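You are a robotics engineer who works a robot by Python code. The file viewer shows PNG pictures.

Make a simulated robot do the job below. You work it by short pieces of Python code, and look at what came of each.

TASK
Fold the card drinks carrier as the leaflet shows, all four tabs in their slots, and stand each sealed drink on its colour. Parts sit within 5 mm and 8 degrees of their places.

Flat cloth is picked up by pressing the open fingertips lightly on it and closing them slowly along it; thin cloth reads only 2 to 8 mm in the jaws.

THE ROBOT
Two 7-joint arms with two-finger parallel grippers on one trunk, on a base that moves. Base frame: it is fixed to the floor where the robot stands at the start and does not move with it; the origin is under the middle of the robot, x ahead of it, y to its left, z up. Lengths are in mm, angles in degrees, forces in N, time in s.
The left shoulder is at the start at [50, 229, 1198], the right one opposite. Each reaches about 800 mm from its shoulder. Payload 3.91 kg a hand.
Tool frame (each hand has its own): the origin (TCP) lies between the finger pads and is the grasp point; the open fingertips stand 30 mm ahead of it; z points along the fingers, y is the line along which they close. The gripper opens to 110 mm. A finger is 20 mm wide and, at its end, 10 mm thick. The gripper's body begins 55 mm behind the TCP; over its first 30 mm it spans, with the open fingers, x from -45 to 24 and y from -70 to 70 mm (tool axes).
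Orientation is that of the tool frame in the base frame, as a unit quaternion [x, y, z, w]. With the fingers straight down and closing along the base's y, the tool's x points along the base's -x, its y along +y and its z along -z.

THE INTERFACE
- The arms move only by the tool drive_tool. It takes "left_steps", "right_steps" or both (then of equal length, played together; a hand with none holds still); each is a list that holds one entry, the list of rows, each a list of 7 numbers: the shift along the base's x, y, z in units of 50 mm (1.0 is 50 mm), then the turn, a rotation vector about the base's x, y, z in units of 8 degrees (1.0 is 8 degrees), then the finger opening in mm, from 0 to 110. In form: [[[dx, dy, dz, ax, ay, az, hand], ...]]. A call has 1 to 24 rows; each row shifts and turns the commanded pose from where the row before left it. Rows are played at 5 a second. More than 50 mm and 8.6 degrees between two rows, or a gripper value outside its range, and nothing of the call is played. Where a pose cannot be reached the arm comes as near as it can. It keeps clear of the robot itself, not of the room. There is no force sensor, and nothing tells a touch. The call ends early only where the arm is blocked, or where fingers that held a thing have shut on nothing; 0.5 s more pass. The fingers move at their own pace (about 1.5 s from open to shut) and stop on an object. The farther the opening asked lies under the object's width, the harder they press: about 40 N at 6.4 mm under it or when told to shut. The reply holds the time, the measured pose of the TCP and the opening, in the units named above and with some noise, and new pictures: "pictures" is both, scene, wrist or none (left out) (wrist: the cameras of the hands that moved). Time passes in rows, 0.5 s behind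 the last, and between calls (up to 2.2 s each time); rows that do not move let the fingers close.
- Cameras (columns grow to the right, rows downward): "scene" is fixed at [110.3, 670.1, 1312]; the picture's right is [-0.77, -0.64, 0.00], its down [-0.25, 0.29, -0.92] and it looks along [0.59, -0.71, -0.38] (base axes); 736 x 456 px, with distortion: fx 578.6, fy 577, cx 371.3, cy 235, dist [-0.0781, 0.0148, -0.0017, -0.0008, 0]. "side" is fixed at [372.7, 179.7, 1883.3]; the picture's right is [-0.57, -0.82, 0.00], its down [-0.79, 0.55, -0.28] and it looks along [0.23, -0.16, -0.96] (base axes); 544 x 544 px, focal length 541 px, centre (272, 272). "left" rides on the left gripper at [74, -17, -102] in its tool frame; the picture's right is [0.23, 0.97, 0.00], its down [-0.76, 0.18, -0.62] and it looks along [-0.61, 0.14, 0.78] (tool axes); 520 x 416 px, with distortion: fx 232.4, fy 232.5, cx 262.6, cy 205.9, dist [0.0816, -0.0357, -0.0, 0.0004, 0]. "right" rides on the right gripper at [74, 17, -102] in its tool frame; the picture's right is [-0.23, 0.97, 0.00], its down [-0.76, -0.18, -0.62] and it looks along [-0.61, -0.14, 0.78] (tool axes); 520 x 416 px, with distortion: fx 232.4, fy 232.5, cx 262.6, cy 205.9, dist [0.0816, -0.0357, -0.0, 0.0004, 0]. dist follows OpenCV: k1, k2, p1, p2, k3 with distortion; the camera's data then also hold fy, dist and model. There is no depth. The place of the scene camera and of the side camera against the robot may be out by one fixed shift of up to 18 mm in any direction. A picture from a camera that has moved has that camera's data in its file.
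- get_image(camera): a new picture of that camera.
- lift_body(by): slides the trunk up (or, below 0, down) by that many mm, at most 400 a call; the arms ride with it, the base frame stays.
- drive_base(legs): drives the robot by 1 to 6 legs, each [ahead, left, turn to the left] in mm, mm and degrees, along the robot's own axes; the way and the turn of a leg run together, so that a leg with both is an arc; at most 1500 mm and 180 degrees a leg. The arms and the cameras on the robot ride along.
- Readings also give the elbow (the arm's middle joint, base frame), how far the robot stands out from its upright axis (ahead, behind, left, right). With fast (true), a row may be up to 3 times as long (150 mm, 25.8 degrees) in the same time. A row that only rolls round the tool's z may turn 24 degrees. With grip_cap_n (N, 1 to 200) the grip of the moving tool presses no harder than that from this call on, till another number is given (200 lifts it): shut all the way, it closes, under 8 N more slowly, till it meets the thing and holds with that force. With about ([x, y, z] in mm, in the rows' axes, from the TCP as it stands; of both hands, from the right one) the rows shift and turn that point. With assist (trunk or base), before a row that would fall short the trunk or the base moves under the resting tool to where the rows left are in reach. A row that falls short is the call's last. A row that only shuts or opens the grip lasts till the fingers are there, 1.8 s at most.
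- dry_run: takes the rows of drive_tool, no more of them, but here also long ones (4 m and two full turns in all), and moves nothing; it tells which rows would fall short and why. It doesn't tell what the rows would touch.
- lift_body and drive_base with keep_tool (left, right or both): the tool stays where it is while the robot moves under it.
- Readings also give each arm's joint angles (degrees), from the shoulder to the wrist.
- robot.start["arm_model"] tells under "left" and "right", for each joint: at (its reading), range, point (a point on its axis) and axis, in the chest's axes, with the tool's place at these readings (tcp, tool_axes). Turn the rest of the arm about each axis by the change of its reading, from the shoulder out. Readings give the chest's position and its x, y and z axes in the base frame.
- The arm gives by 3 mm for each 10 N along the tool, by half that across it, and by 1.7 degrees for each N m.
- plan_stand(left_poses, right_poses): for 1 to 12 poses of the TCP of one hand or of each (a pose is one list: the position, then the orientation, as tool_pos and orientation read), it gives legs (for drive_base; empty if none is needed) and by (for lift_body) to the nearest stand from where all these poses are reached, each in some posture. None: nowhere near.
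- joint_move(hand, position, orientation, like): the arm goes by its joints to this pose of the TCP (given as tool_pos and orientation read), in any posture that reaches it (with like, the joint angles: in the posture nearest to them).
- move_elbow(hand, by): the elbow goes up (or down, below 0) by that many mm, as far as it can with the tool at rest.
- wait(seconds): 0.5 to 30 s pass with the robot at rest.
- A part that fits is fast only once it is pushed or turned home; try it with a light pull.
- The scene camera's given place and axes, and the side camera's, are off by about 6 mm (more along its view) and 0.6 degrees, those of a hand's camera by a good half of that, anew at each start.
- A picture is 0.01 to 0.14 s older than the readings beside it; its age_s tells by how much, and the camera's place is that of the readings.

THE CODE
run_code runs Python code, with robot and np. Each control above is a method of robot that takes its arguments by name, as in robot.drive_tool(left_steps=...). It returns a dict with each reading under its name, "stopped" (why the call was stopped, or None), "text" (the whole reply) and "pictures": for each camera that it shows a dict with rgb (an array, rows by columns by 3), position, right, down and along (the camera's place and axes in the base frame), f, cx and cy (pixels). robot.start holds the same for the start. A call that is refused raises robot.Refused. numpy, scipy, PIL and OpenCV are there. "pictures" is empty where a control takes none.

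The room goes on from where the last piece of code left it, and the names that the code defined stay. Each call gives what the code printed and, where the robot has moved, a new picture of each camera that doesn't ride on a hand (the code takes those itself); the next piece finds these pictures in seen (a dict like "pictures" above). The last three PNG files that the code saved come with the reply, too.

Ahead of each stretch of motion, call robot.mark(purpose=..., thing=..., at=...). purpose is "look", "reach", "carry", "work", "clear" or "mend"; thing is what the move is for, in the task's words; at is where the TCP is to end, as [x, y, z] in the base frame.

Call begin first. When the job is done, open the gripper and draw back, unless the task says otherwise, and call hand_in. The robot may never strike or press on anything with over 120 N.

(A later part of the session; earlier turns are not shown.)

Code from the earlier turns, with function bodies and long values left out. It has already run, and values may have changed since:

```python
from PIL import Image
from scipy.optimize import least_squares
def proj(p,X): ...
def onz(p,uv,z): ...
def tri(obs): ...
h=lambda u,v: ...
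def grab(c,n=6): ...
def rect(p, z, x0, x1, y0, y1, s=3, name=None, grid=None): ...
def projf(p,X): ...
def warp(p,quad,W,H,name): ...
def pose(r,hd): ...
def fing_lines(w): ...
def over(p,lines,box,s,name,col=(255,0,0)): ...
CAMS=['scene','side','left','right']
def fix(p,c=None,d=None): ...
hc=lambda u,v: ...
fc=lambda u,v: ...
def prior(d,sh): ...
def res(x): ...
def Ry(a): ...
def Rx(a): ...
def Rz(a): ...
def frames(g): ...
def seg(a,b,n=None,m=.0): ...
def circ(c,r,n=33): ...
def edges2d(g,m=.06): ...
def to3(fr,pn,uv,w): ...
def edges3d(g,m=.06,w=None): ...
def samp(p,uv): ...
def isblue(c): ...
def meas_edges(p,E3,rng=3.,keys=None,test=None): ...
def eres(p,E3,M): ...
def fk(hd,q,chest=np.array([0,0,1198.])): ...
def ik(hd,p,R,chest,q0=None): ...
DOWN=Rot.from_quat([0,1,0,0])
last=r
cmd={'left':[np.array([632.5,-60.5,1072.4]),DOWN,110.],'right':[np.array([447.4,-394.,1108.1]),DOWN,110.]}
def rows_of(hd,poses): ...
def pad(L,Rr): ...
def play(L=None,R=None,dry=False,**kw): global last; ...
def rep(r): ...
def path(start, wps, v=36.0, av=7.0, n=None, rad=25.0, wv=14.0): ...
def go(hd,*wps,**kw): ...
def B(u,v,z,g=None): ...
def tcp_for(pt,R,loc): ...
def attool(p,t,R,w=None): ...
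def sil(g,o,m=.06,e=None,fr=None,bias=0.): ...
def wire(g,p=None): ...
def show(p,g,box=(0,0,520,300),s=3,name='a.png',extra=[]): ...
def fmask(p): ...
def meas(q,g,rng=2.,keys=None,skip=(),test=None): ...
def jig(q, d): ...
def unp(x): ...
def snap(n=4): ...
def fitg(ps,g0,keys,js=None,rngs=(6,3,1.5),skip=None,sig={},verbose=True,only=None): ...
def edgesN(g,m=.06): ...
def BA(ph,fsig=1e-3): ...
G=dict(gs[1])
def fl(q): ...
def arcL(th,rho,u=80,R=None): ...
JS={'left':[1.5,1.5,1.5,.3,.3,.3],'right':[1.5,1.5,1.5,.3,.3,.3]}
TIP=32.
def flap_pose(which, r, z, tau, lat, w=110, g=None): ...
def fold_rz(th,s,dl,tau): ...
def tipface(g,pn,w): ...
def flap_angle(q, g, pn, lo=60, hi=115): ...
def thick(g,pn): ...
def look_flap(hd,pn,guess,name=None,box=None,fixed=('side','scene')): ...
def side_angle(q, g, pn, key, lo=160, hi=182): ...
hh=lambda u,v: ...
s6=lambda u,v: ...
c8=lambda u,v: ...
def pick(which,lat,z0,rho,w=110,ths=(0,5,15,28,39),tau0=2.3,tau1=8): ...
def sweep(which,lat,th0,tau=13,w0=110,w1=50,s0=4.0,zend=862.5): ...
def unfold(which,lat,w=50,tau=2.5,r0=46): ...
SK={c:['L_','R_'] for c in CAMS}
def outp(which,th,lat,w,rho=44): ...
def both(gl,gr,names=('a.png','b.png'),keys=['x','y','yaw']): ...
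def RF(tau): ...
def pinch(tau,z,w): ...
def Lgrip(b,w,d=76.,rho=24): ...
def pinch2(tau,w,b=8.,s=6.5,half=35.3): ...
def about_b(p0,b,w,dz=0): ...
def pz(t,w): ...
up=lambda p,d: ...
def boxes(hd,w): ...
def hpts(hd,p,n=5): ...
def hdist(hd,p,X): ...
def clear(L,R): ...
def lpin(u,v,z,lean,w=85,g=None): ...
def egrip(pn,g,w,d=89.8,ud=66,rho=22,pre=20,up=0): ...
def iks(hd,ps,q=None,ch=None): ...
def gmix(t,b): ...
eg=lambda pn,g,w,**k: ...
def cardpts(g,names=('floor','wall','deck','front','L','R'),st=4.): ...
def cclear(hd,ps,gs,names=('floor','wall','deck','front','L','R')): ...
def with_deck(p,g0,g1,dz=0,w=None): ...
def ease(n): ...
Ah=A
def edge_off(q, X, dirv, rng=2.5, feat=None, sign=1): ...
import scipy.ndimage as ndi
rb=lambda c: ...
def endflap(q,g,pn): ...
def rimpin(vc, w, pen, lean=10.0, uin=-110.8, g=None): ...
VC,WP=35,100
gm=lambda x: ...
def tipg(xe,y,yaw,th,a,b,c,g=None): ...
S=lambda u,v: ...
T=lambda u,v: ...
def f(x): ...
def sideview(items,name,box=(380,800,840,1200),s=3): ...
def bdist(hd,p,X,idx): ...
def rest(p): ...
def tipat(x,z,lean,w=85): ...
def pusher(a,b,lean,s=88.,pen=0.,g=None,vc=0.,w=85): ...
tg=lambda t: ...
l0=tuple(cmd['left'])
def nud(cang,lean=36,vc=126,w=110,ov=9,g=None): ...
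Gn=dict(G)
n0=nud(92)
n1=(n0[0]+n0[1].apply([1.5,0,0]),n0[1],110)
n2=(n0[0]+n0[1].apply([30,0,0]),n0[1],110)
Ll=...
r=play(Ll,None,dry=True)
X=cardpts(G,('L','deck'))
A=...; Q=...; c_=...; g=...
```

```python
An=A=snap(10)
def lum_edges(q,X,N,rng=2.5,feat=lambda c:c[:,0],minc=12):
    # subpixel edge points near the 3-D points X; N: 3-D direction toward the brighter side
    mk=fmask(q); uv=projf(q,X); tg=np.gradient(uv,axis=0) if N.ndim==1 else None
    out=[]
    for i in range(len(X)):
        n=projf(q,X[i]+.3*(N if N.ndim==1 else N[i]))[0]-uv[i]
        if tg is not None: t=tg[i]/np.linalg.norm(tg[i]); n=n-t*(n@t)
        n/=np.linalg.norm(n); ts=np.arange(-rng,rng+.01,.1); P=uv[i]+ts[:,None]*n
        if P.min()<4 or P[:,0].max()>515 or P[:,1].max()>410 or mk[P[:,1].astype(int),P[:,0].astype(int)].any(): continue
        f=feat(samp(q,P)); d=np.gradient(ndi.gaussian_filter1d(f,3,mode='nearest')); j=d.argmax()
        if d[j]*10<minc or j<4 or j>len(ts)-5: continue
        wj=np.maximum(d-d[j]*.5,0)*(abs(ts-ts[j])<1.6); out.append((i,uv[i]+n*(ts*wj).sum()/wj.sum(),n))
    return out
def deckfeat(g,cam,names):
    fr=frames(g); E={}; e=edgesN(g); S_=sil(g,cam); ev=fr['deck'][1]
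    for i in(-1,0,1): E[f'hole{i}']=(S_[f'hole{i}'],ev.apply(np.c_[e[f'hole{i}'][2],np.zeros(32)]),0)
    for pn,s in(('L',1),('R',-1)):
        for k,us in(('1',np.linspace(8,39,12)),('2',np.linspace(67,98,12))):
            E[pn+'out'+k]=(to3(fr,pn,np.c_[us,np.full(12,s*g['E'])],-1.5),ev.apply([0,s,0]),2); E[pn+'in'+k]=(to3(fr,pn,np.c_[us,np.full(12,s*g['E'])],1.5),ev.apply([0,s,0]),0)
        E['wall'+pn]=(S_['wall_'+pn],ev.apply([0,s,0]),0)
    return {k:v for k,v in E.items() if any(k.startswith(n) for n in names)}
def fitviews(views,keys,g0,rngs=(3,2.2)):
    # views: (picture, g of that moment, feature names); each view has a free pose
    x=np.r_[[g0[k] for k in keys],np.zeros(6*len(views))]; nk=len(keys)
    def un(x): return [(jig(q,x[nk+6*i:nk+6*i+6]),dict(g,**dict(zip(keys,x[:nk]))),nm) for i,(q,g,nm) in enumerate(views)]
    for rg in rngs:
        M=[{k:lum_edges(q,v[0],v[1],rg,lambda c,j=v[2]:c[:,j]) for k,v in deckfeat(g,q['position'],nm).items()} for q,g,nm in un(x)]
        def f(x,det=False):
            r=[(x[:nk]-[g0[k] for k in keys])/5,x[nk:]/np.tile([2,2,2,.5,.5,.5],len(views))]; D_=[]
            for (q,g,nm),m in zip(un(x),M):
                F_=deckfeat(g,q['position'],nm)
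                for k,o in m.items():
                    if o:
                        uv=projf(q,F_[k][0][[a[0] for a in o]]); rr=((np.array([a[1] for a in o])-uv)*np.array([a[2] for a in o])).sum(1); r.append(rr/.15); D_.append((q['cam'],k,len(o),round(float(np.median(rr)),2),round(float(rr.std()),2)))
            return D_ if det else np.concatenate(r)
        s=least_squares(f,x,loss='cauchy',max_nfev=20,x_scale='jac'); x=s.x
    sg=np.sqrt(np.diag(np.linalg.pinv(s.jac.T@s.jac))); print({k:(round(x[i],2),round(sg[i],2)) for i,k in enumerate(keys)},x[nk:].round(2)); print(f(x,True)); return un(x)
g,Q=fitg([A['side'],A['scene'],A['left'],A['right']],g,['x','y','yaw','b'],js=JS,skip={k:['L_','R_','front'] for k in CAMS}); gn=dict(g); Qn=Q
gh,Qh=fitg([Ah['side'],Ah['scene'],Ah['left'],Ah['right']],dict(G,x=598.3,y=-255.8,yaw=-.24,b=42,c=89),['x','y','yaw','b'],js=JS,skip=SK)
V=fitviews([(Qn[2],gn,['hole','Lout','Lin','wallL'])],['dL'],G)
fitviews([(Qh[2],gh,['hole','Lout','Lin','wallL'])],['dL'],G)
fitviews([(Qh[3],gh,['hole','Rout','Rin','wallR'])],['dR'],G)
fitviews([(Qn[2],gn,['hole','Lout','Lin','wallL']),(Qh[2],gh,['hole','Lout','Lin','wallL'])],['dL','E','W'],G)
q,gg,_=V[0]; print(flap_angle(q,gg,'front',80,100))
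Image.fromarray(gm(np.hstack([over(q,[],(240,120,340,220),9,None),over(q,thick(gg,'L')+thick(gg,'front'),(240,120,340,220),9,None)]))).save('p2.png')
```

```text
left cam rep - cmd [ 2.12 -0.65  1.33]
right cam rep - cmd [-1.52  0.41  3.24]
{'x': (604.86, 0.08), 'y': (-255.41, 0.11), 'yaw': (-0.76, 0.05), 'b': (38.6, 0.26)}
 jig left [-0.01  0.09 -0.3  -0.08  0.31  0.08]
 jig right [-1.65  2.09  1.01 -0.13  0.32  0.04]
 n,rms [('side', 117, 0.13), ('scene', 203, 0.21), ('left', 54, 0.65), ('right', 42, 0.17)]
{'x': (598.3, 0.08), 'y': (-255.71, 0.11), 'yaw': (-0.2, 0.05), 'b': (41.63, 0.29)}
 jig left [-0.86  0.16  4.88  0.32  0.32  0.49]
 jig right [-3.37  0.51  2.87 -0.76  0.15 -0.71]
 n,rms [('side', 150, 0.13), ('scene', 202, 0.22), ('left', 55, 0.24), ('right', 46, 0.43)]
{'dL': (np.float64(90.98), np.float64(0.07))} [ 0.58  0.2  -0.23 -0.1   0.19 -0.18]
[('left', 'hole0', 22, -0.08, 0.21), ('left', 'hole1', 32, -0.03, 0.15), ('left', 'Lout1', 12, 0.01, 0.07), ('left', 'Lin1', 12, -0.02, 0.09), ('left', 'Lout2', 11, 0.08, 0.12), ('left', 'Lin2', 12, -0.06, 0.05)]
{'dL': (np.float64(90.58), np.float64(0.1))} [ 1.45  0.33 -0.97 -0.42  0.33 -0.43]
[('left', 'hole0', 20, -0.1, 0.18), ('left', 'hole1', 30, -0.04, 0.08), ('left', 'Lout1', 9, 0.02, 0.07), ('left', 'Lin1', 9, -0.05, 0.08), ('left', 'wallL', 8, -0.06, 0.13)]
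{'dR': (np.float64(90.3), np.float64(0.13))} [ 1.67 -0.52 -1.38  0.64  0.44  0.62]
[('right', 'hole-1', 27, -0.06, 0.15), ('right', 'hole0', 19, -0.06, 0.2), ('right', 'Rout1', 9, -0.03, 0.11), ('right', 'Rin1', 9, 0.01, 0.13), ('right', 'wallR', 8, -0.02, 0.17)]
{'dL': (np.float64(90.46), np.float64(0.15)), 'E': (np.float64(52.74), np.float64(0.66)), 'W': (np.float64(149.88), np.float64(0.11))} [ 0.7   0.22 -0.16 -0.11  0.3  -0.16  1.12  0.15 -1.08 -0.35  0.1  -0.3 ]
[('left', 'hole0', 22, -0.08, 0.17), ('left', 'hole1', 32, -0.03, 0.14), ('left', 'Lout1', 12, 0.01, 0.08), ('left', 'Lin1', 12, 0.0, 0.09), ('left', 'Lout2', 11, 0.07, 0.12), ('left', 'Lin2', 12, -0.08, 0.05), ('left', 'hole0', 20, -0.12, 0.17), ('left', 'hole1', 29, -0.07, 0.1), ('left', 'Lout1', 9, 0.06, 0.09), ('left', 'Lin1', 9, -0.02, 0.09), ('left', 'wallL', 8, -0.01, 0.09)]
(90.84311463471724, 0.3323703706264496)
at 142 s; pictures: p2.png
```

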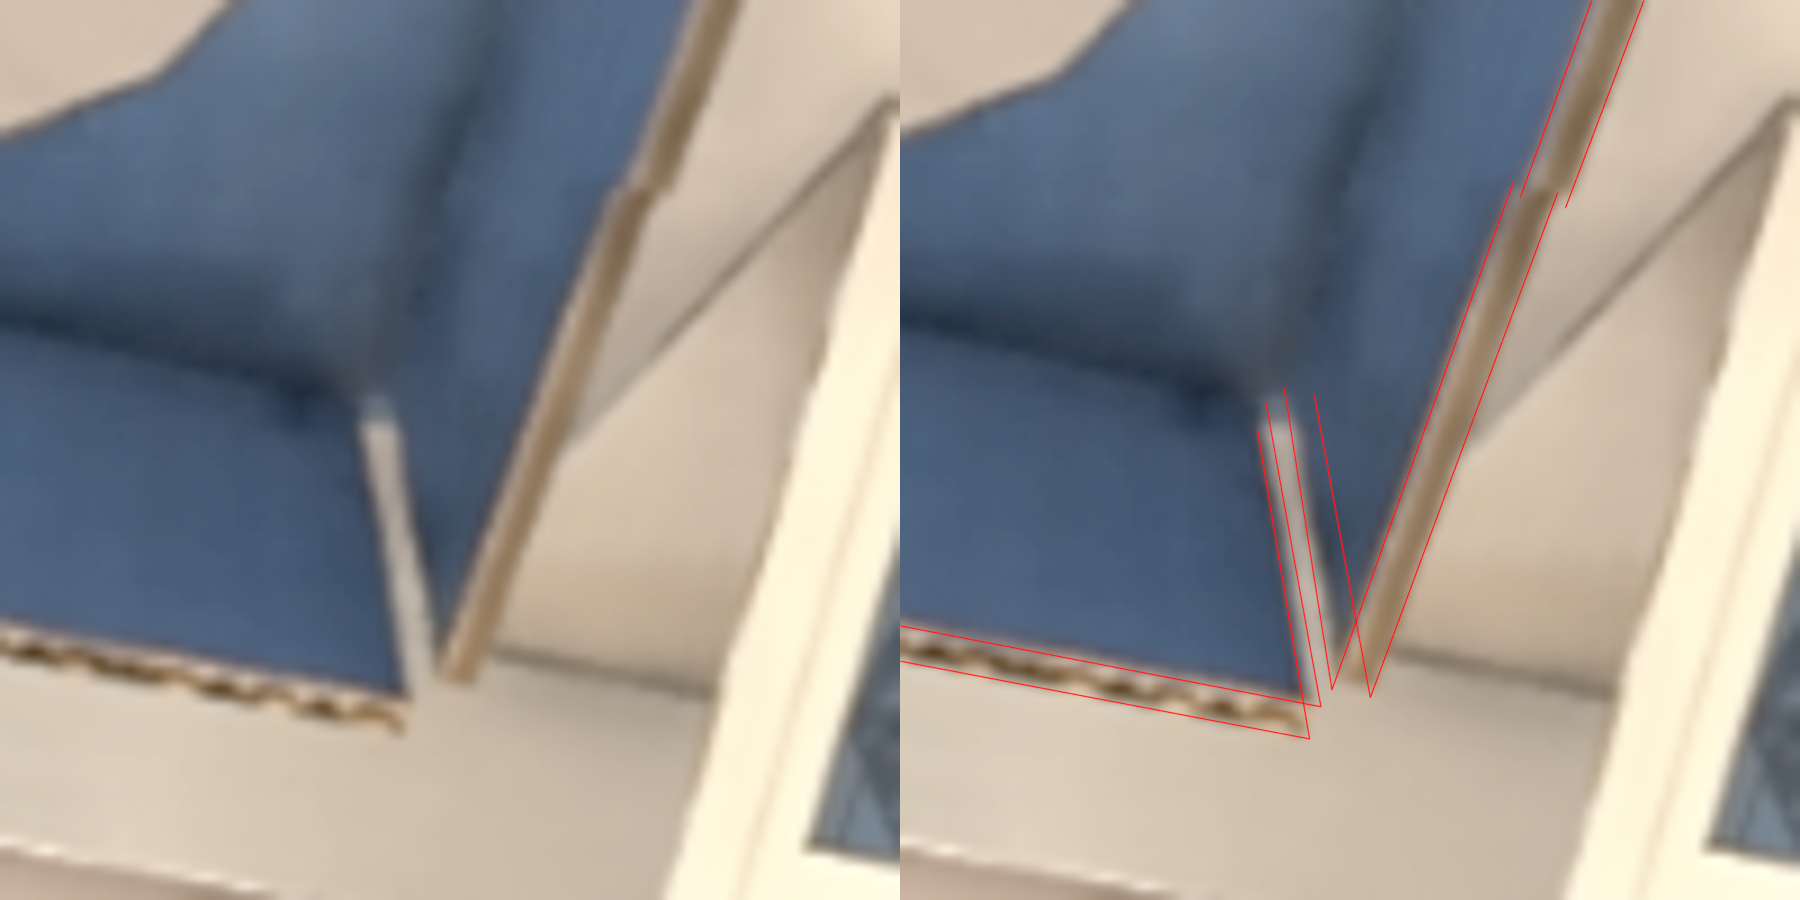

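```python
G.update(x=604.86,y=-255.41,yaw=-.76,b=38.6,c=89.2,W=150.0,E=53.0,dL=90.5,dR=90.4)
for lean in(48,52,56,60):
    p=lpin(-92,10,853,lean,100); print(lean,end=' '); play([nud(88,g=Gn),lpin(-60,20,900,lean,100),p,lpin(-135,10,862,lean,100)],None,dry=True)
prof=[(0,38.6,8),(1,44,8),(3,51,8),(8,58,8),(15,63,7),(22,68,6),(29,73,5),(36,78,4),(43,83,3),(50,88,2),(56,90,2),(62,91,2),(66,91,2),(70,91,2)]
PP=[pusher(*p,s=90) for p in prof]; gs=[dict(G,a=p[0],b=p[1]) for p in prof]
for lean in(44,50,56):
    pin=lpin(-92,10,861,lean,100); clear([pin],PP); cclear('left',[pin]*len(gs),gs,('front','deck','L'))
    cclear('left',[pin]*4,[dict(G,a=a,b=b) for a,b in((45,54),(60,62),(66,66),(75,72))],('front','deck','L'))
    clear([lpin(-135,10,862,lean,100)],[pusher(a,91,2,s=90) for a in(62,70,80,89)])
```

```text
48 DRY every row is in reach
52 DRY every row is in reach
56 DRY every row is in reach
60 DRY every row is in reach
hands [153, 149, 143, 137, 132, 123, 110, 94, 77, 60, 47, 35, 27, 20]
lowest [882, 882, 882, 882, 882, 882, 882, 882, 882, 882, 882, 882, 882, 882]
left to card [130, 125, 120, 114, 109, 106, 85, 63, 48, 33, 19, 7, 0, -5]
left to card [84, 36, 27, 11]
hands [70, 55, 40, 24]
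lowest [883, 883, 883, 883]
hands [164, 160, 154, 147, 142, 136, 127, 114, 97, 80, 67, 54, 47, 40]
lowest [866, 866, 866, 866, 866, 866, 866, 866, 866, 866, 866, 866, 866, 866]
left to card [130, 126, 121, 115, 110, 107, 96, 74, 58, 37, 23, 10, 3, -3]
left to card [96, 48, 36, 16]
hands [89, 75, 56, 40]
lowest [867, 867, 867, 867]
hands [175, 171, 166, 158, 153, 147, 140, 130, 115, 98, 86, 74, 67, 60]
lowest [850, 850, 850, 850, 850, 850, 850, 850, 850, 850, 850, 850, 850, 850]
left to card [132, 127, 122, 116, 111, 108, 105, 84, 64, 41, 26, 13, 6, 0]
left to card [101, 58, 45, 21]
hands [99, 85, 67, 50]
lowest [851, 851, 851, 851]
at 142 s; pictures: scene, side
```

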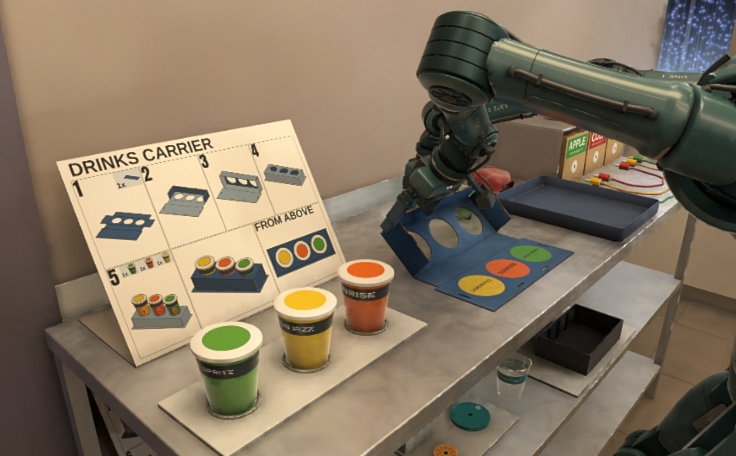

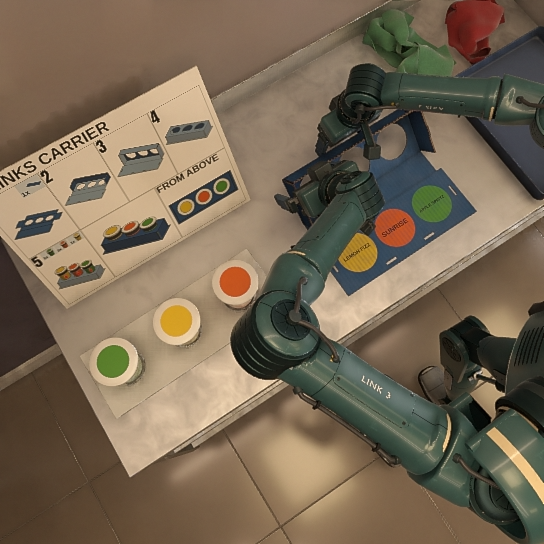

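```python
n3=nud(87.6); LEAN=50
pin=lpin(-91,VC,852,LEAN,WP)
Ll=[n3]+path(n3,[(n3[0]+n3[1].apply([28,0,0]),),(np.array([600,n3[0][1]-8,945]),Rz(G['yaw'])*Ry(-42)*DOWN,104),lpin(-91,VC,888,LEAN,WP),lpin(-91,VC,863,LEAN,WP)],n=12,rad=20)+[lpin(-91,VC,857,LEAN,WP),pin]
clear(Ll,None); cclear('left',Ll,G,('front','L','deck','wall')); r=play(Ll,None,dry=True)
X=cardpts(G,('L','deck'))
if 'every row' in r['text'] and min(hdist('left',p,X).min() for p in Ll)>8:
    robot.mark(purpose='reach',thing='floor of the drinks carrier',at=Ll[-1][0].tolist())
    play(Ll,None)
    A=snap(6)
    g,Q=fitg([A['side'],A['scene'],attool(A['left'],*pose(last,'left'),WP),A['right']],dict(G),['x','y','yaw','b'],js=JS,skip={k:['L_','R_','front'] for k in CAMS})
    c_=flap_angle(Q[3],g,'front',80,110); print(c_); g['c']=c_[0]
    Image.fromarray(np.hstack([show(Q[2],g,(0,0,520,300),1.7,None),show(Q[3],g,(0,0,520,300),1.7,None,thick(g,'front'))])).save('p2.png')
```

```text
hands [16, 16, 15, 24, 45, 65, 77, 93, 113, 135, 153, 160, 162, 164, 165]
lowest [986, 985, 974, 961, 949, 938, 929, 920, 911, 902, 891, 876, 868, 862, 857]
left to card [-2, 9, 28, 25, 23, 22, 28, 44, 64, 75, 85, 81, 79, 78, 77]
DRY every row is in reach
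left cmd [ 496.25 -218.97  880.23] err [-0.05  0.57  9.57] fk err [ 0.27 -0.47 11.92] rot [ 0.07 -1.34 -0.22] w 99.2 q [  86.7    4.8 -128.9  123.4 -156.2   95.   -44.8]
right cmd [ 752.94 -257.68  935.55] err [-3.34  1.48  3.05] fk err [-1.59  1.25  5.3 ] rot [-0.08 -0.15 -0.08] w 85.0 q [  91.2   -4.5 -115.2   38.1  -74.6   69.7 -138.1]
t 145.6 chest [127.3, -239.2, 1194.9] [-414.0, 89.0]
left cam rep - cmd [-0.03 -0.2   5.39]
right cam rep - cmd [-2.22  0.31  3.94]
{'x': (605.31, 0.1), 'y': (-255.3, 0.1), 'yaw': (-0.97, 0.05), 'b': (38.78, 0.18)}
 jig left [-1.62 -0.54 -2.03 -0.16  0.   -0.06]
 jig right [-2.64  1.95  2.08 -0.07  0.03 -0.02]
 n,rms [('side', 133, 0.14), ('scene', 148, 0.26), ('left', 158, 0.25), ('right', 51, 0.44)]
(88.91959920730322, 0.14586709439754486)
at 146 s; pictures: scene, side, p2.png
```

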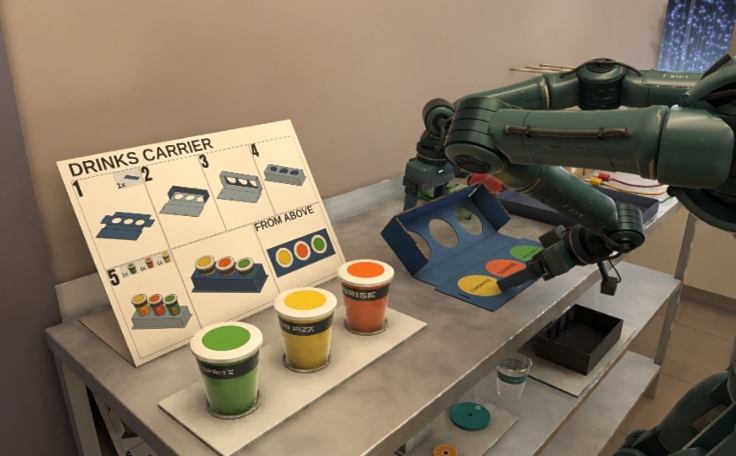

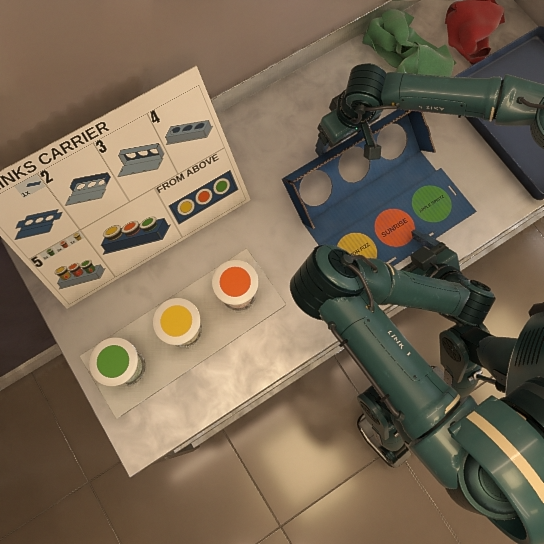

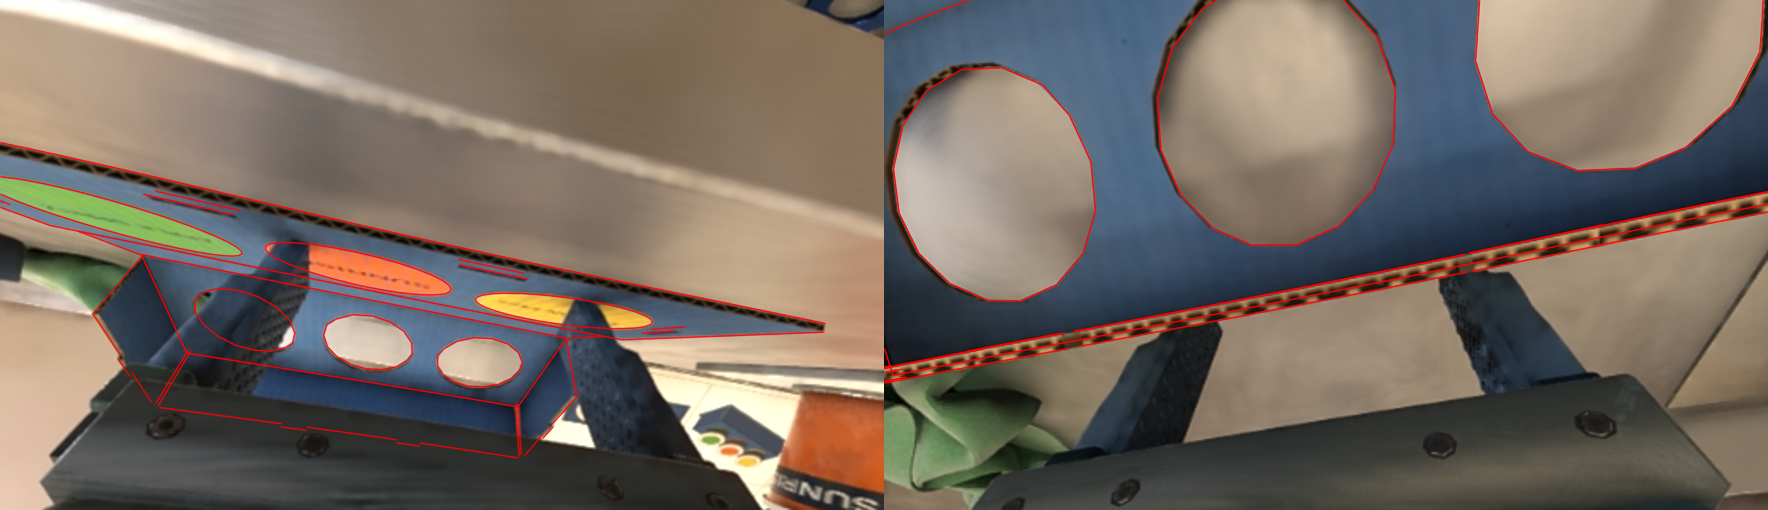

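```python
G.update(x=g['x'],y=g['y'],yaw=g['yaw'],b=38.8,c=89.1)
OFF=np.array([2.,-1.8,-2.])
def arc(pf,n,s=90,off=OFF,e=None):
    pf=np.array(pf,float); P_=[pusher(*p,s=s)[0] for p in pf]; sp=np.r_[0,np.cumsum(np.linalg.norm(np.diff(P_,axis=0),axis=1))]
    out=[pusher(*[np.interp(u,sp,pf[:,k]) for k in range(3)],s=s) for u in (ease(n) if e is None else e)*sp[-1]]
    return [(p[0]+off,p[1],p[2]) for p in out]
def look(g0,keys=['x','y','yaw','a','b'],rngs=(6,3,1.5),wl=None,skip=None,n=4):
    global A,g,Q
    A=snap(n); A['left']=attool(A['left'],*pose(last,'left'),cmd['left'][2]); A['right']=attool(A['right'],*pose(last,'right'),cmd['right'][2])
    g,Q=fitg([A['side'],A['scene'],A['left'],A['right']],g0,keys,js=JS,rngs=rngs,skip=skip); quad()
def quad():
    Image.fromarray(np.vstack([np.hstack([show(Q[2],g,(0,0,520,300),1.5,None),show(Q[3],g,(0,0,520,300),1.5,None)]),np.hstack([show(Q[1],g,(370,170,630,320),3,None),show(Q[0],g,(260,130,520,280),3,None)])])).save('p2.png')
Rr=arc(prof[:6],9)
r=np.array(rows_of('right',Rr)); print(np.round(r[:,:3]*50))
robot.mark(purpose='work',thing='back wall of the drinks carrier',at=Rr[-1][0].tolist())
play(None,Rr)
look(dict(G,a=22,b=68),rngs=(10,6,3,1.5))
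```

```text
[[ -3.  -2.   9.]
 [ -8.   0.   9.]
 [-11.   0.  11.]
 [-11.   0.  10.]
 [-12.   0.   9.]
 [-13.   0.   8.]
 [-14.   0.   6.]
 [-10.   0.   3.]
 [ -4.   0.   1.]]
left cmd [ 496.25 -218.97  880.23] err [-0.45  0.47  9.57] fk err [-0.17 -0.62 12.29] rot [ 0.01 -1.44 -0.37] w 99.2 q [  86.7    4.7 -129.   123.5 -156.4   95.2  -44.7]
right cmd [ 667.58 -258.12 1000.84] err [-2.48 -0.58  0.06] fk err [-1.59 -0.31  3.97] rot [-0.28 -0.65 -0.31] w 85.0 q [ 104.8    8.5 -114.    74.   -75.2   71.1 -117.7]
t 147.7 chest [127.5, -239.3, 1194.4] [-414.0, 89.0]
left cam rep - cmd [-0.23 -0.3   6.19]
right cam rep - cmd [-3.12 -0.5   1.26]
{'x': (605.27, 0.11), 'y': (-255.67, 0.13), 'yaw': (-1.07, 0.07), 'a': (10.83, 0.21), 'b': (79.34, 0.22)}
 jig left [-1.62 -0.78 -2.07 -0.1   0.07 -0.06]
 jig right [ 0.56  0.25  0.08 -0.06  0.04 -0.02]
 n,rms [('side', 93, 0.24), ('scene', 92, 0.27), ('left', 131, 0.15), ('right', 21, 0.34)]
at 148 s; pictures: scene, side, p2.png
```

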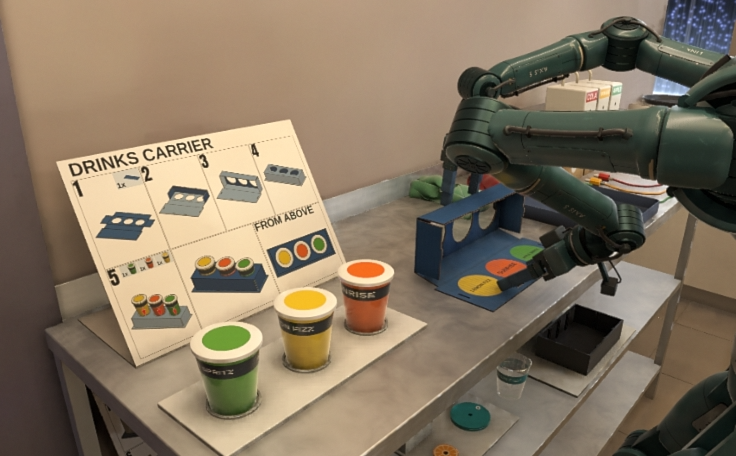

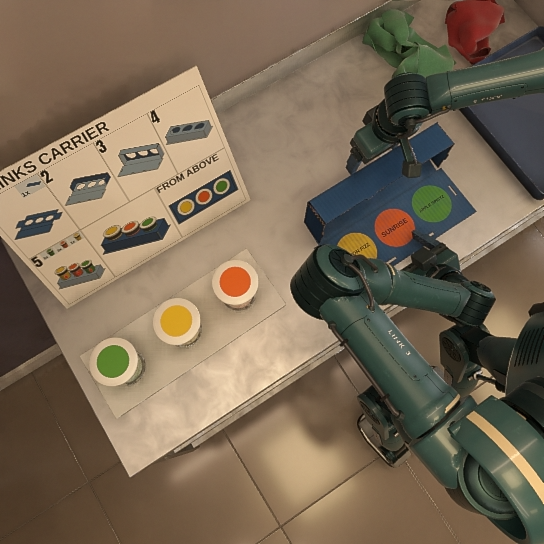

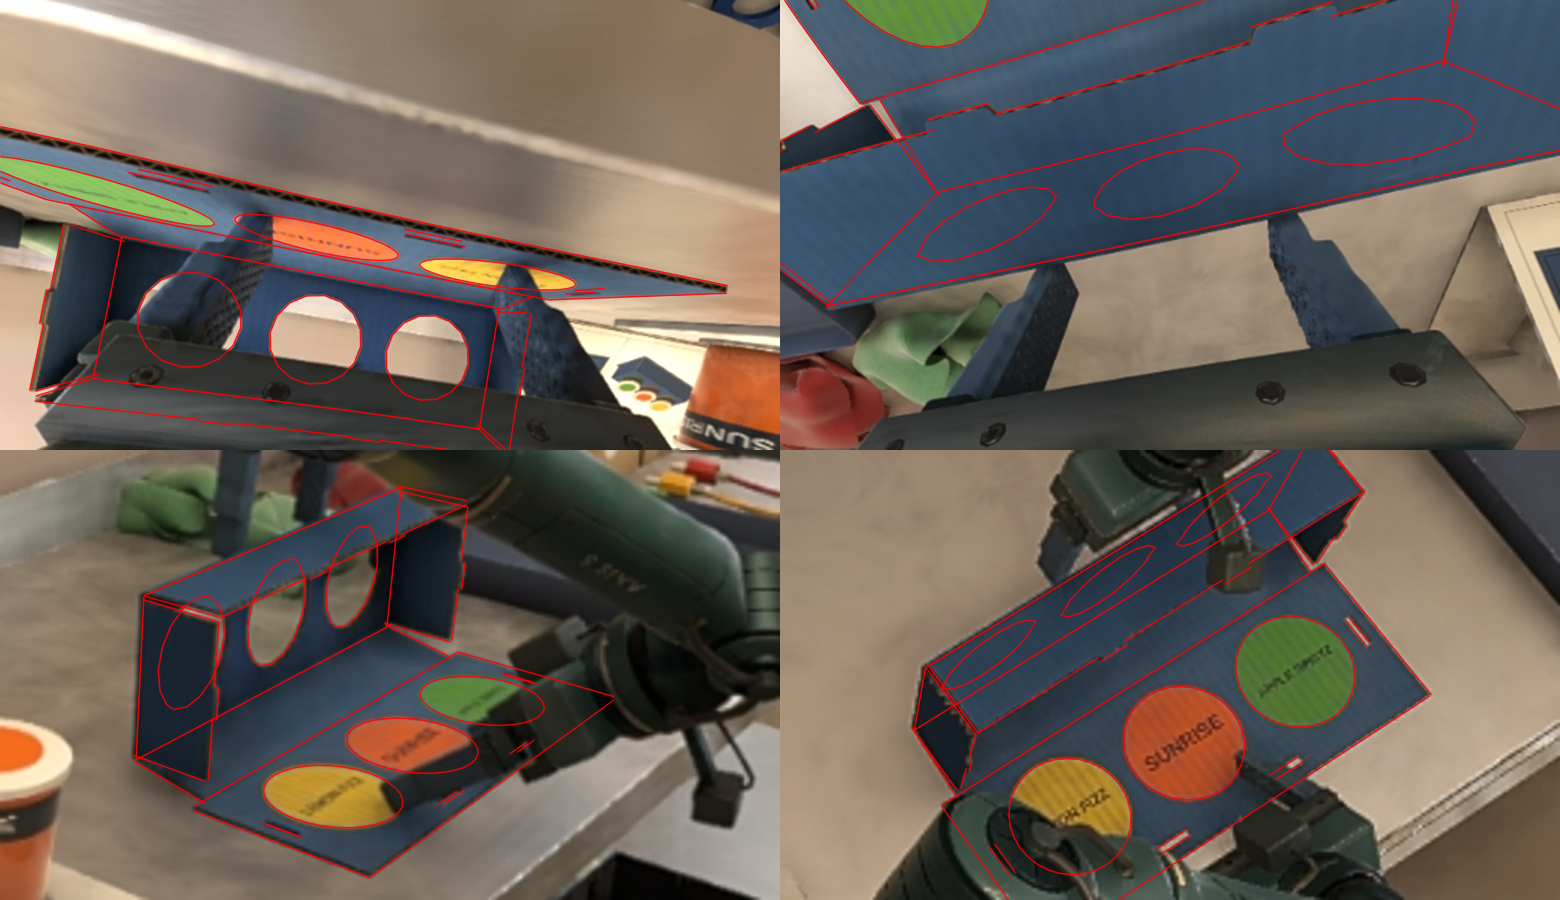

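```python
G.update(x=g['x'],y=g['y'],yaw=g['yaw'])
def arc(pf,n,off=OFF,e=None):
    pf=np.array(pf,float); P_=[pusher(*p)[0] for p in pf]; sp=np.r_[0,np.cumsum(np.linalg.norm(np.diff(P_,axis=0),axis=1))]
    out=[pusher(*[np.interp(u,sp,pf[:,k]) for k in range(4)]) for u in (ease(n) if e is None else e)*sp[-1]]
    return [(p[0]+off,p[1],p[2]) for p in out]
OFF=np.array([1.,-1.2,-1.5])
pf=[(10.8,79.3,6,98),(13,87,6,96),(21,91.5,5,94)]+[(a,91.5,l,93) for a,l in((28,4),(35,3.5),(42,3),(49,2.5),(56,2),(62,2))]
Rr=arc(pf,13,OFF)
r=np.array(rows_of('right',Rr)); print(np.round(r[:,:3]*50)); clear(None,Rr)
robot.mark(purpose='work',thing='back wall of the drinks carrier',at=Rr[-1][0].tolist())
play(None,Rr)
look(dict(G,a=62,b=91.5),['x','y','yaw','a','b','c'],rngs=(8,5,3,1.5))
def ondeck(g):
    t,R=pose(last,'right'); o,Rd=frames(g)['deck']; return Rd.inv().apply(t+R.apply([10,0,TIP])-o)
print('tip in deck frame',ondeck(g))
```

```text
[[ -3.   0.  -2.]
 [ -8.   0.  -1.]
 [-10.   0.  -0.]
 [-10.   0.  -0.]
 [-10.   0.  -0.]
 [-10.   0.  -0.]
 [-10.   0.  -0.]
 [-10.   0.  -1.]
 [-10.   0.  -2.]
 [-10.   0.  -3.]
 [ -9.   0.  -4.]
 [ -6.   0.  -3.]
 [ -3.   0.  -2.]]
hands [139, 133, 127, 122, 116, 109, 101, 93, 85, 77, 68, 62, 59]
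lowest [857, 857, 857, 857, 857, 857, 857, 857, 857, 857, 857, 857, 857]
left cmd [ 496.25 -218.97  880.23] err [-0.15  0.17  8.87] fk err [-0.31 -0.94 13.1 ] rot [ 0.01 -1.44 -0.37] w 99.2 q [  86.8    4.7 -128.9  123.6 -156.3   95.2  -44.7]
right cmd [ 558.12 -255.97  981.19] err [-3.52  0.27  1.61] fk err [-0.88  0.09  5.86] rot [-0.09 -0.29 -0.42] w 85.0 q [ 108.5   13.3 -115.5   98.5  -76.4   67.2  -99.8]
t 150.6 chest [128.5, -240.2, 1193.9] [-414.0, 89.0]
left cam rep - cmd [-0.43 -0.2   6.19]
right cam rep - cmd [-1.14 -0.37  1.46]
{'x': (605.39, 0.22), 'y': (-254.64, 0.42), 'yaw': (-0.9, 0.11), 'a': (63.84, 0.42), 'b': (88.92, 0.38), 'c': (91.83, 0.28)}
 jig left [-2.69  0.29 -1.3  -0.09 -0.03 -0.04]
 jig right [ 1.44  0.26  1.76  0.29 -0.03  0.24]
 n,rms [('side', 26, 0.34), ('scene', 11, 0.13), ('left', 70, 0.24), ('right', 49, 0.56)]
tip in deck frame [93.47 -1.81  0.75]
at 151 s; pictures: scene, side, p2.png
```

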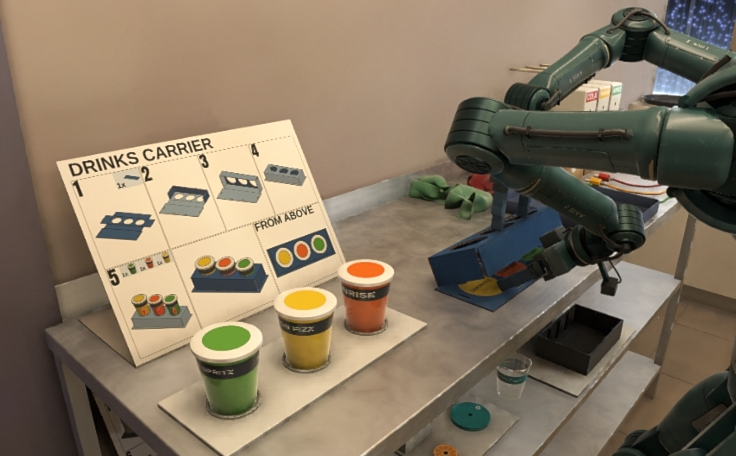

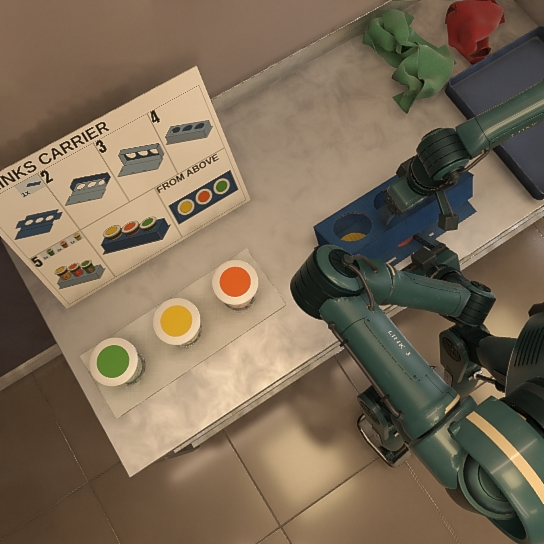

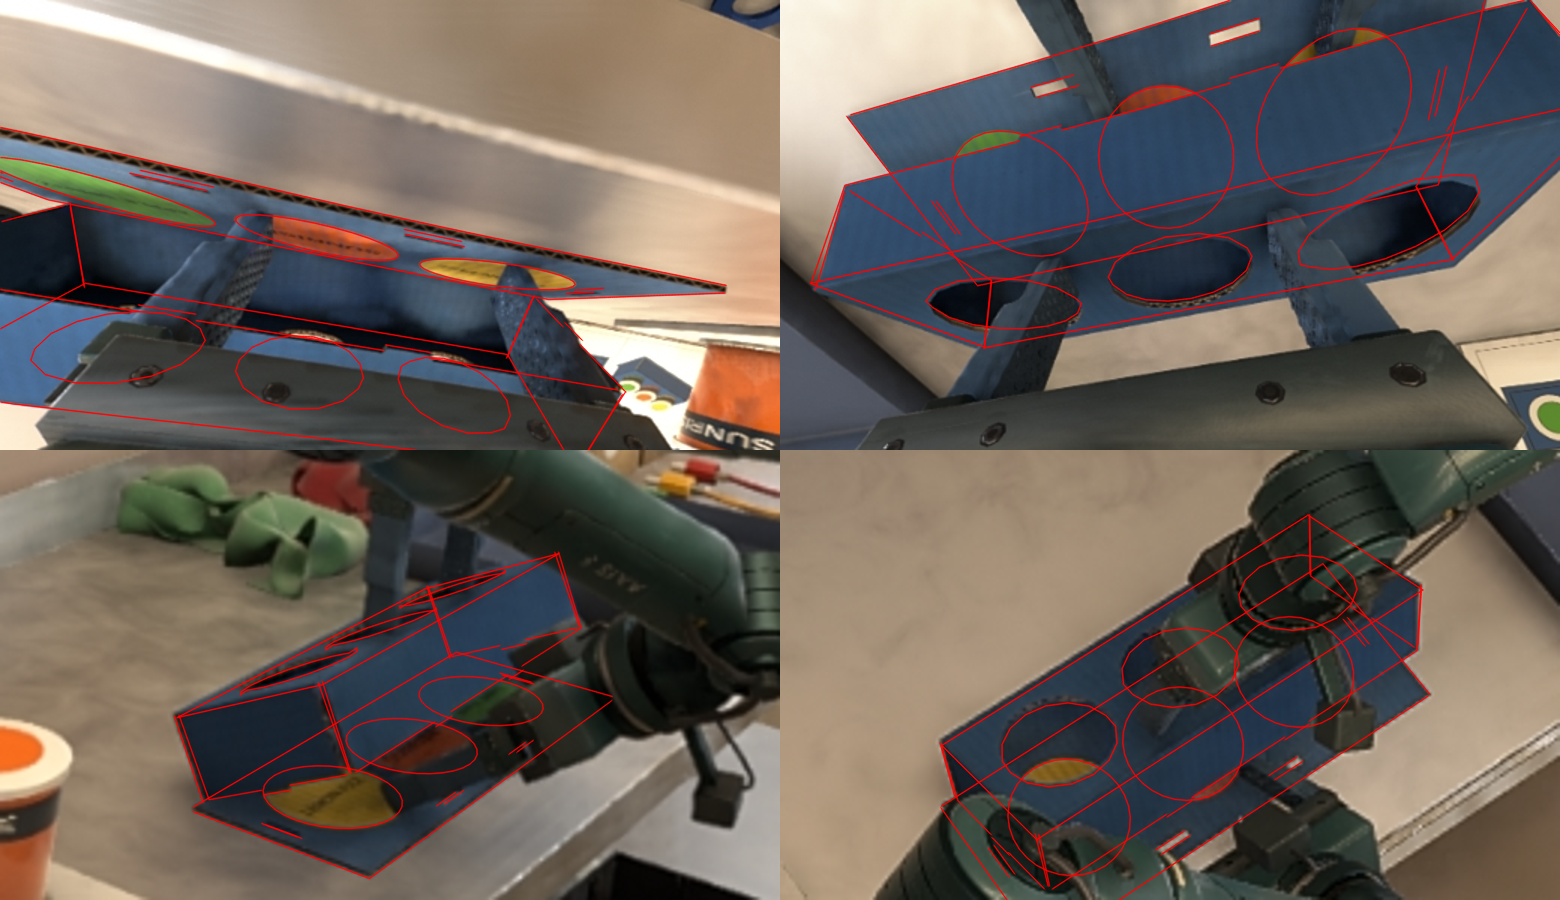

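```python
Ll=[lpin(u,VC,z,LEAN,WP) for u,z in((-91,858),(-93,862.5),(-105,863),(-121,863),(-132,863),(-136,863),(-136,863))]
Rr=[(lambda p:(p[0]+OFF+[.5,0,0],p[1],p[2]))(pusher(a,91.5,2,93)) for a in(62.5,63.5,66,70,75,79,81)]
clear(Ll,Rr); cclear('left',Ll,[dict(G,a=a,b=91.5) for a in(62.5,63.5,66,70,75,79,81)],('front',))
robot.mark(purpose='work',thing='back wall of the drinks carrier',at=Rr[-1][0].tolist())
play(Ll,Rr)
look(dict(G,a=81,b=91.5),['x','y','yaw','a','b'],rngs=(8,5,3,1.5),n=8)
print('tip in deck frame',ondeck(g))
```

```text
hands [53, 50, 54, 61, 61, 56, 52]
lowest [863, 868, 868, 868, 868, 868, 868]
left to card [10, 6, 10, 13, 15, 18, 18]
left cmd [ 451.86 -217.8   891.23] err [-0.66  0.7   1.57] fk err [-0.56  0.2   4.36] rot [ 0.17  0.1  -0.12] w 99.2 q [  87.    -0.6 -130.6  128.8 -152.2  101.1  -37.6]
right cmd [ 532.16 -255.48  957.67] err [-3.96  0.58  2.23] fk err [-2.54  0.24  5.73] rot [-0.09  0.05 -0.31] w 85.0 q [ 107.3   13.1 -117.3  103.9  -80.    64.   -93.8]
t 152.4 chest [128.6, -239.4, 1195.4] [-414.0, 89.0]
left cam rep - cmd [ 0.73 -2.44  1.59]
right cam rep - cmd [-2.27 -0.37  3.38]
{'x': (604.52, 0.32), 'y': (-255.11, 0.68), 'yaw': (-0.9, 0.14), 'a': (85.39, 0.44), 'b': (86.99, 0.42)}
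 jig left [-3.72 -0.12 -0.68  0.1   0.1  -0.15]
 jig right [-3.37 -0.14  1.73  0.06 -2.47  0.1 ]
 n,rms [('side', 6, 0.05), ('scene', 3, 0.02), ('left', 45, 0.62), ('right', 44, 0.76)]
tip in deck frame [90.63 -0.97 -1.87]
at 152 s; pictures: scene, side, p2.png
```

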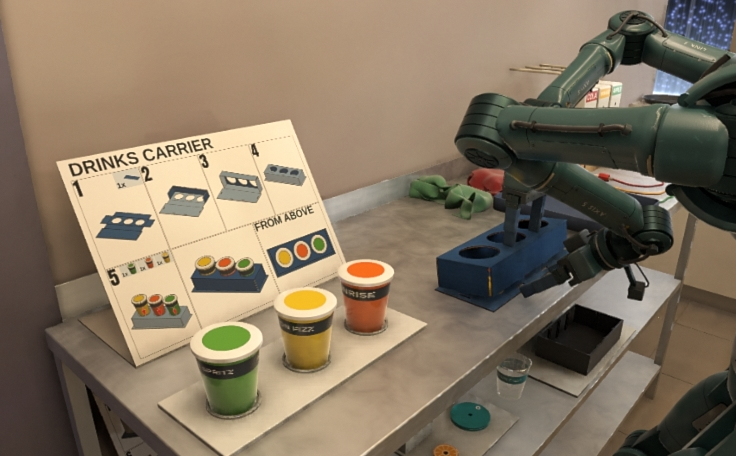

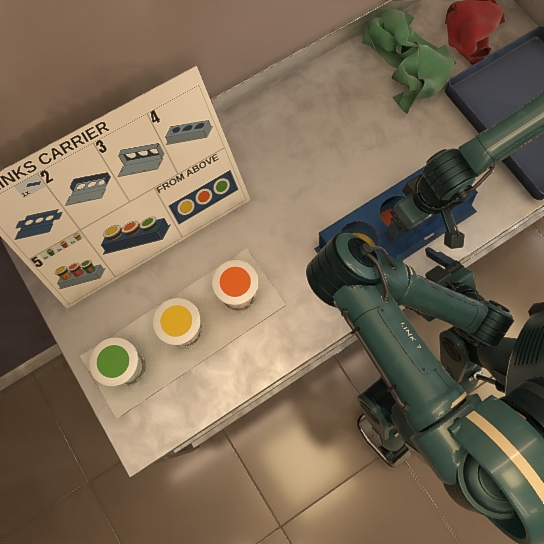

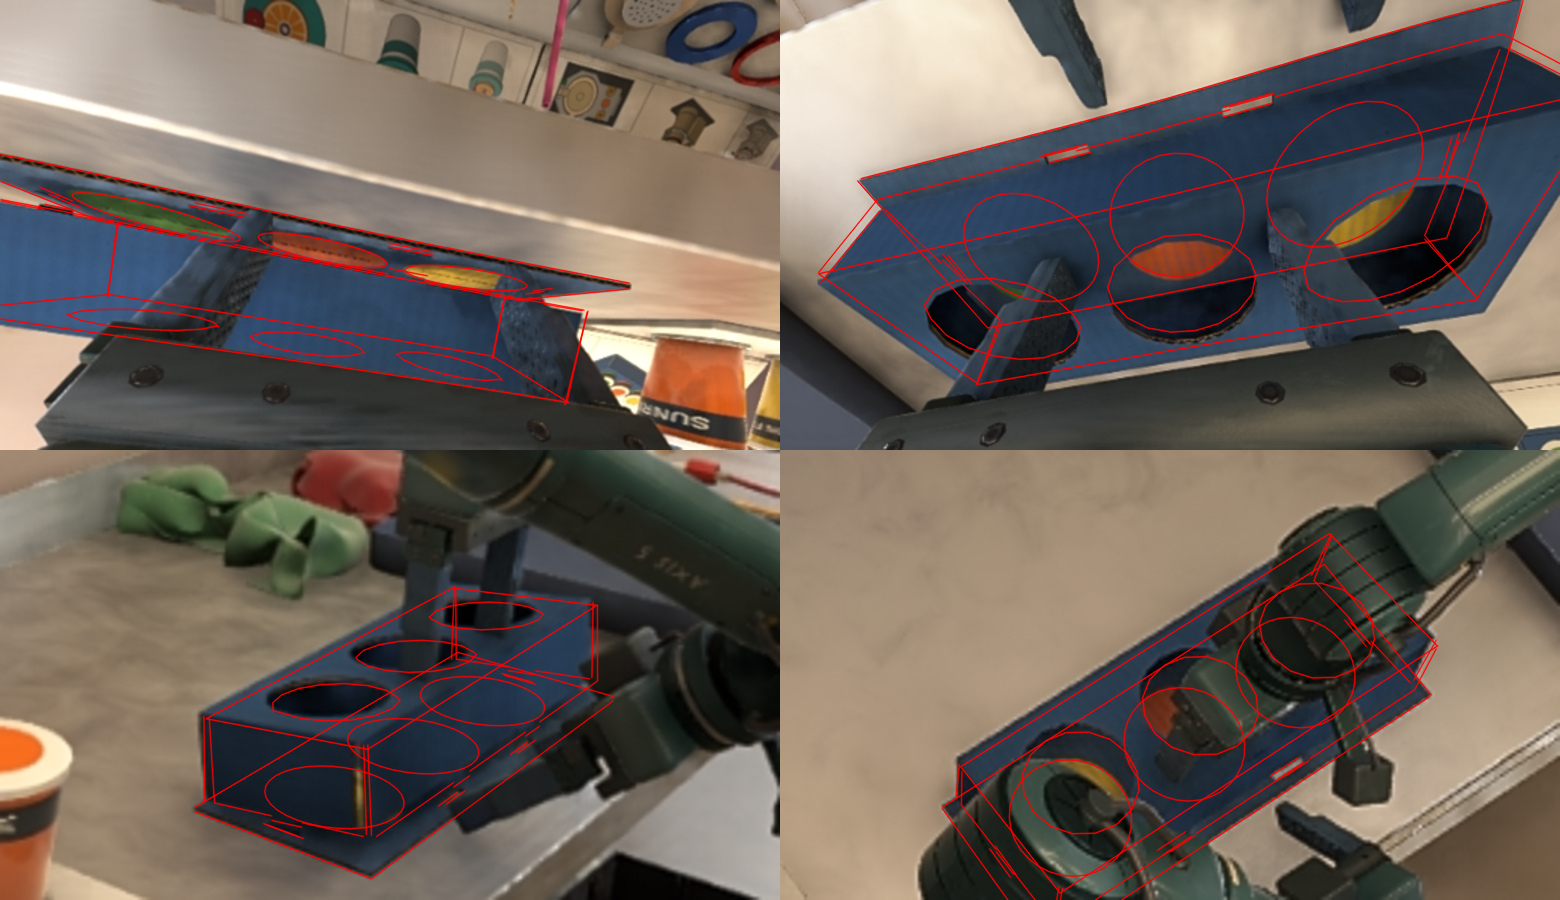

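```python
def hidden(g,cam,X,hands=()):
    fr=frames(g); W=g['W']; hid=np.zeros(len(X),bool)
    box=dict(floor=(-g['FD'],0,-g['FW'],g['FW']),wall=(0,g['H'],-W,W),deck=(0,g['D'],-W,W),front=(0,g['F'],-W+g['fg'],W-g['fg']),L=(0,g['D'],0,g['E']),R=(0,g['D'],-g['E'],0))
    for n,(u0,u1,v0,v1) in box.items():
        o,R=fr[n]; c=R.inv().apply(cam-o); x=R.inv().apply(X-o); t=c[2]/(c[2]-x[:,2]+1e-9); P=c+t[:,None]*(x-c)
        h=(t>0)&(t<1)&(abs(x[:,2])>1.7)&(P[:,0]>u0-2)&(P[:,0]<u1+2)&(P[:,1]>v0-2)&(P[:,1]<v1+2)
        if n=='deck': h&=np.min([np.hypot(P[:,0]-g['hu'],P[:,1]-i*g['pit']) for i in(-1,0,1)],0)>g['hr']-4
        hid|=h
    for hd,p in hands:
        c=p[1].inv().apply(cam-p[0]); d=p[1].inv().apply(X-p[0])-c; d[abs(d)<1e-9]=1e-9
        for b in boxes(hd,p[2]):
            t0=(b[:,0]-3-c)/d; t1=(b[:,1]+3-c)/d; lo=np.minimum(t0,t1).max(1); hi=np.maximum(t0,t1).min(1); hid|=(lo<hi)&(lo>0)&(lo<1)
    return hid
_meas=globals().get('_meas',meas)
def meas(q,g,rng=2.,keys=None,skip=(),test=None):
    M=_meas(q,g,rng,keys,skip,test); E3=sil(g,q['position']); out={}
    for k,(i,pt,nn) in M.items():
        ok=~hidden(g,q['position'],E3[k][i],[(hd,cmd[hd]) for hd in cmd])
        if ok.any(): out[k]=(i[ok],pt[ok],nn[ok])
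    return out
g,Q=fitg([A['side'],A['scene'],A['left'],A['right']],dict(G,a=81,b=91.5),['x','y','yaw','a','b','c'],js=dict(left=[2,2,2,.2,.2,.2],right=[2,2,2,.15,.15,.15]),rngs=(4,2.5,1.5),skip={k:['hole'] for k in CAMS})
Image.fromarray(gm(np.vstack([over(Q[3],[],(40,20,500,250),3.5,None),show(Q[3],g,(40,20,500,250),3.5,None)]))).save('p2.png')
```

```text
{'x': (604.48, 0.35), 'y': (-255.27, 0.68), 'yaw': (-0.97, 0.11), 'a': (79.24, 0.34), 'b': (93.41, 0.36), 'c': (87.26, 0.38)}
 jig left [-2.46 -0.07 -0.88 -0.03  0.01  0.04]
 jig right [ 0.94  0.07  0.55  0.01 -0.01  0.01]
 n,rms [('side', 5, 0.08), ('scene', 3, 0.04), ('left', 26, 0.71), ('right', 39, 0.31)]
at 152 s; pictures: p2.png
```

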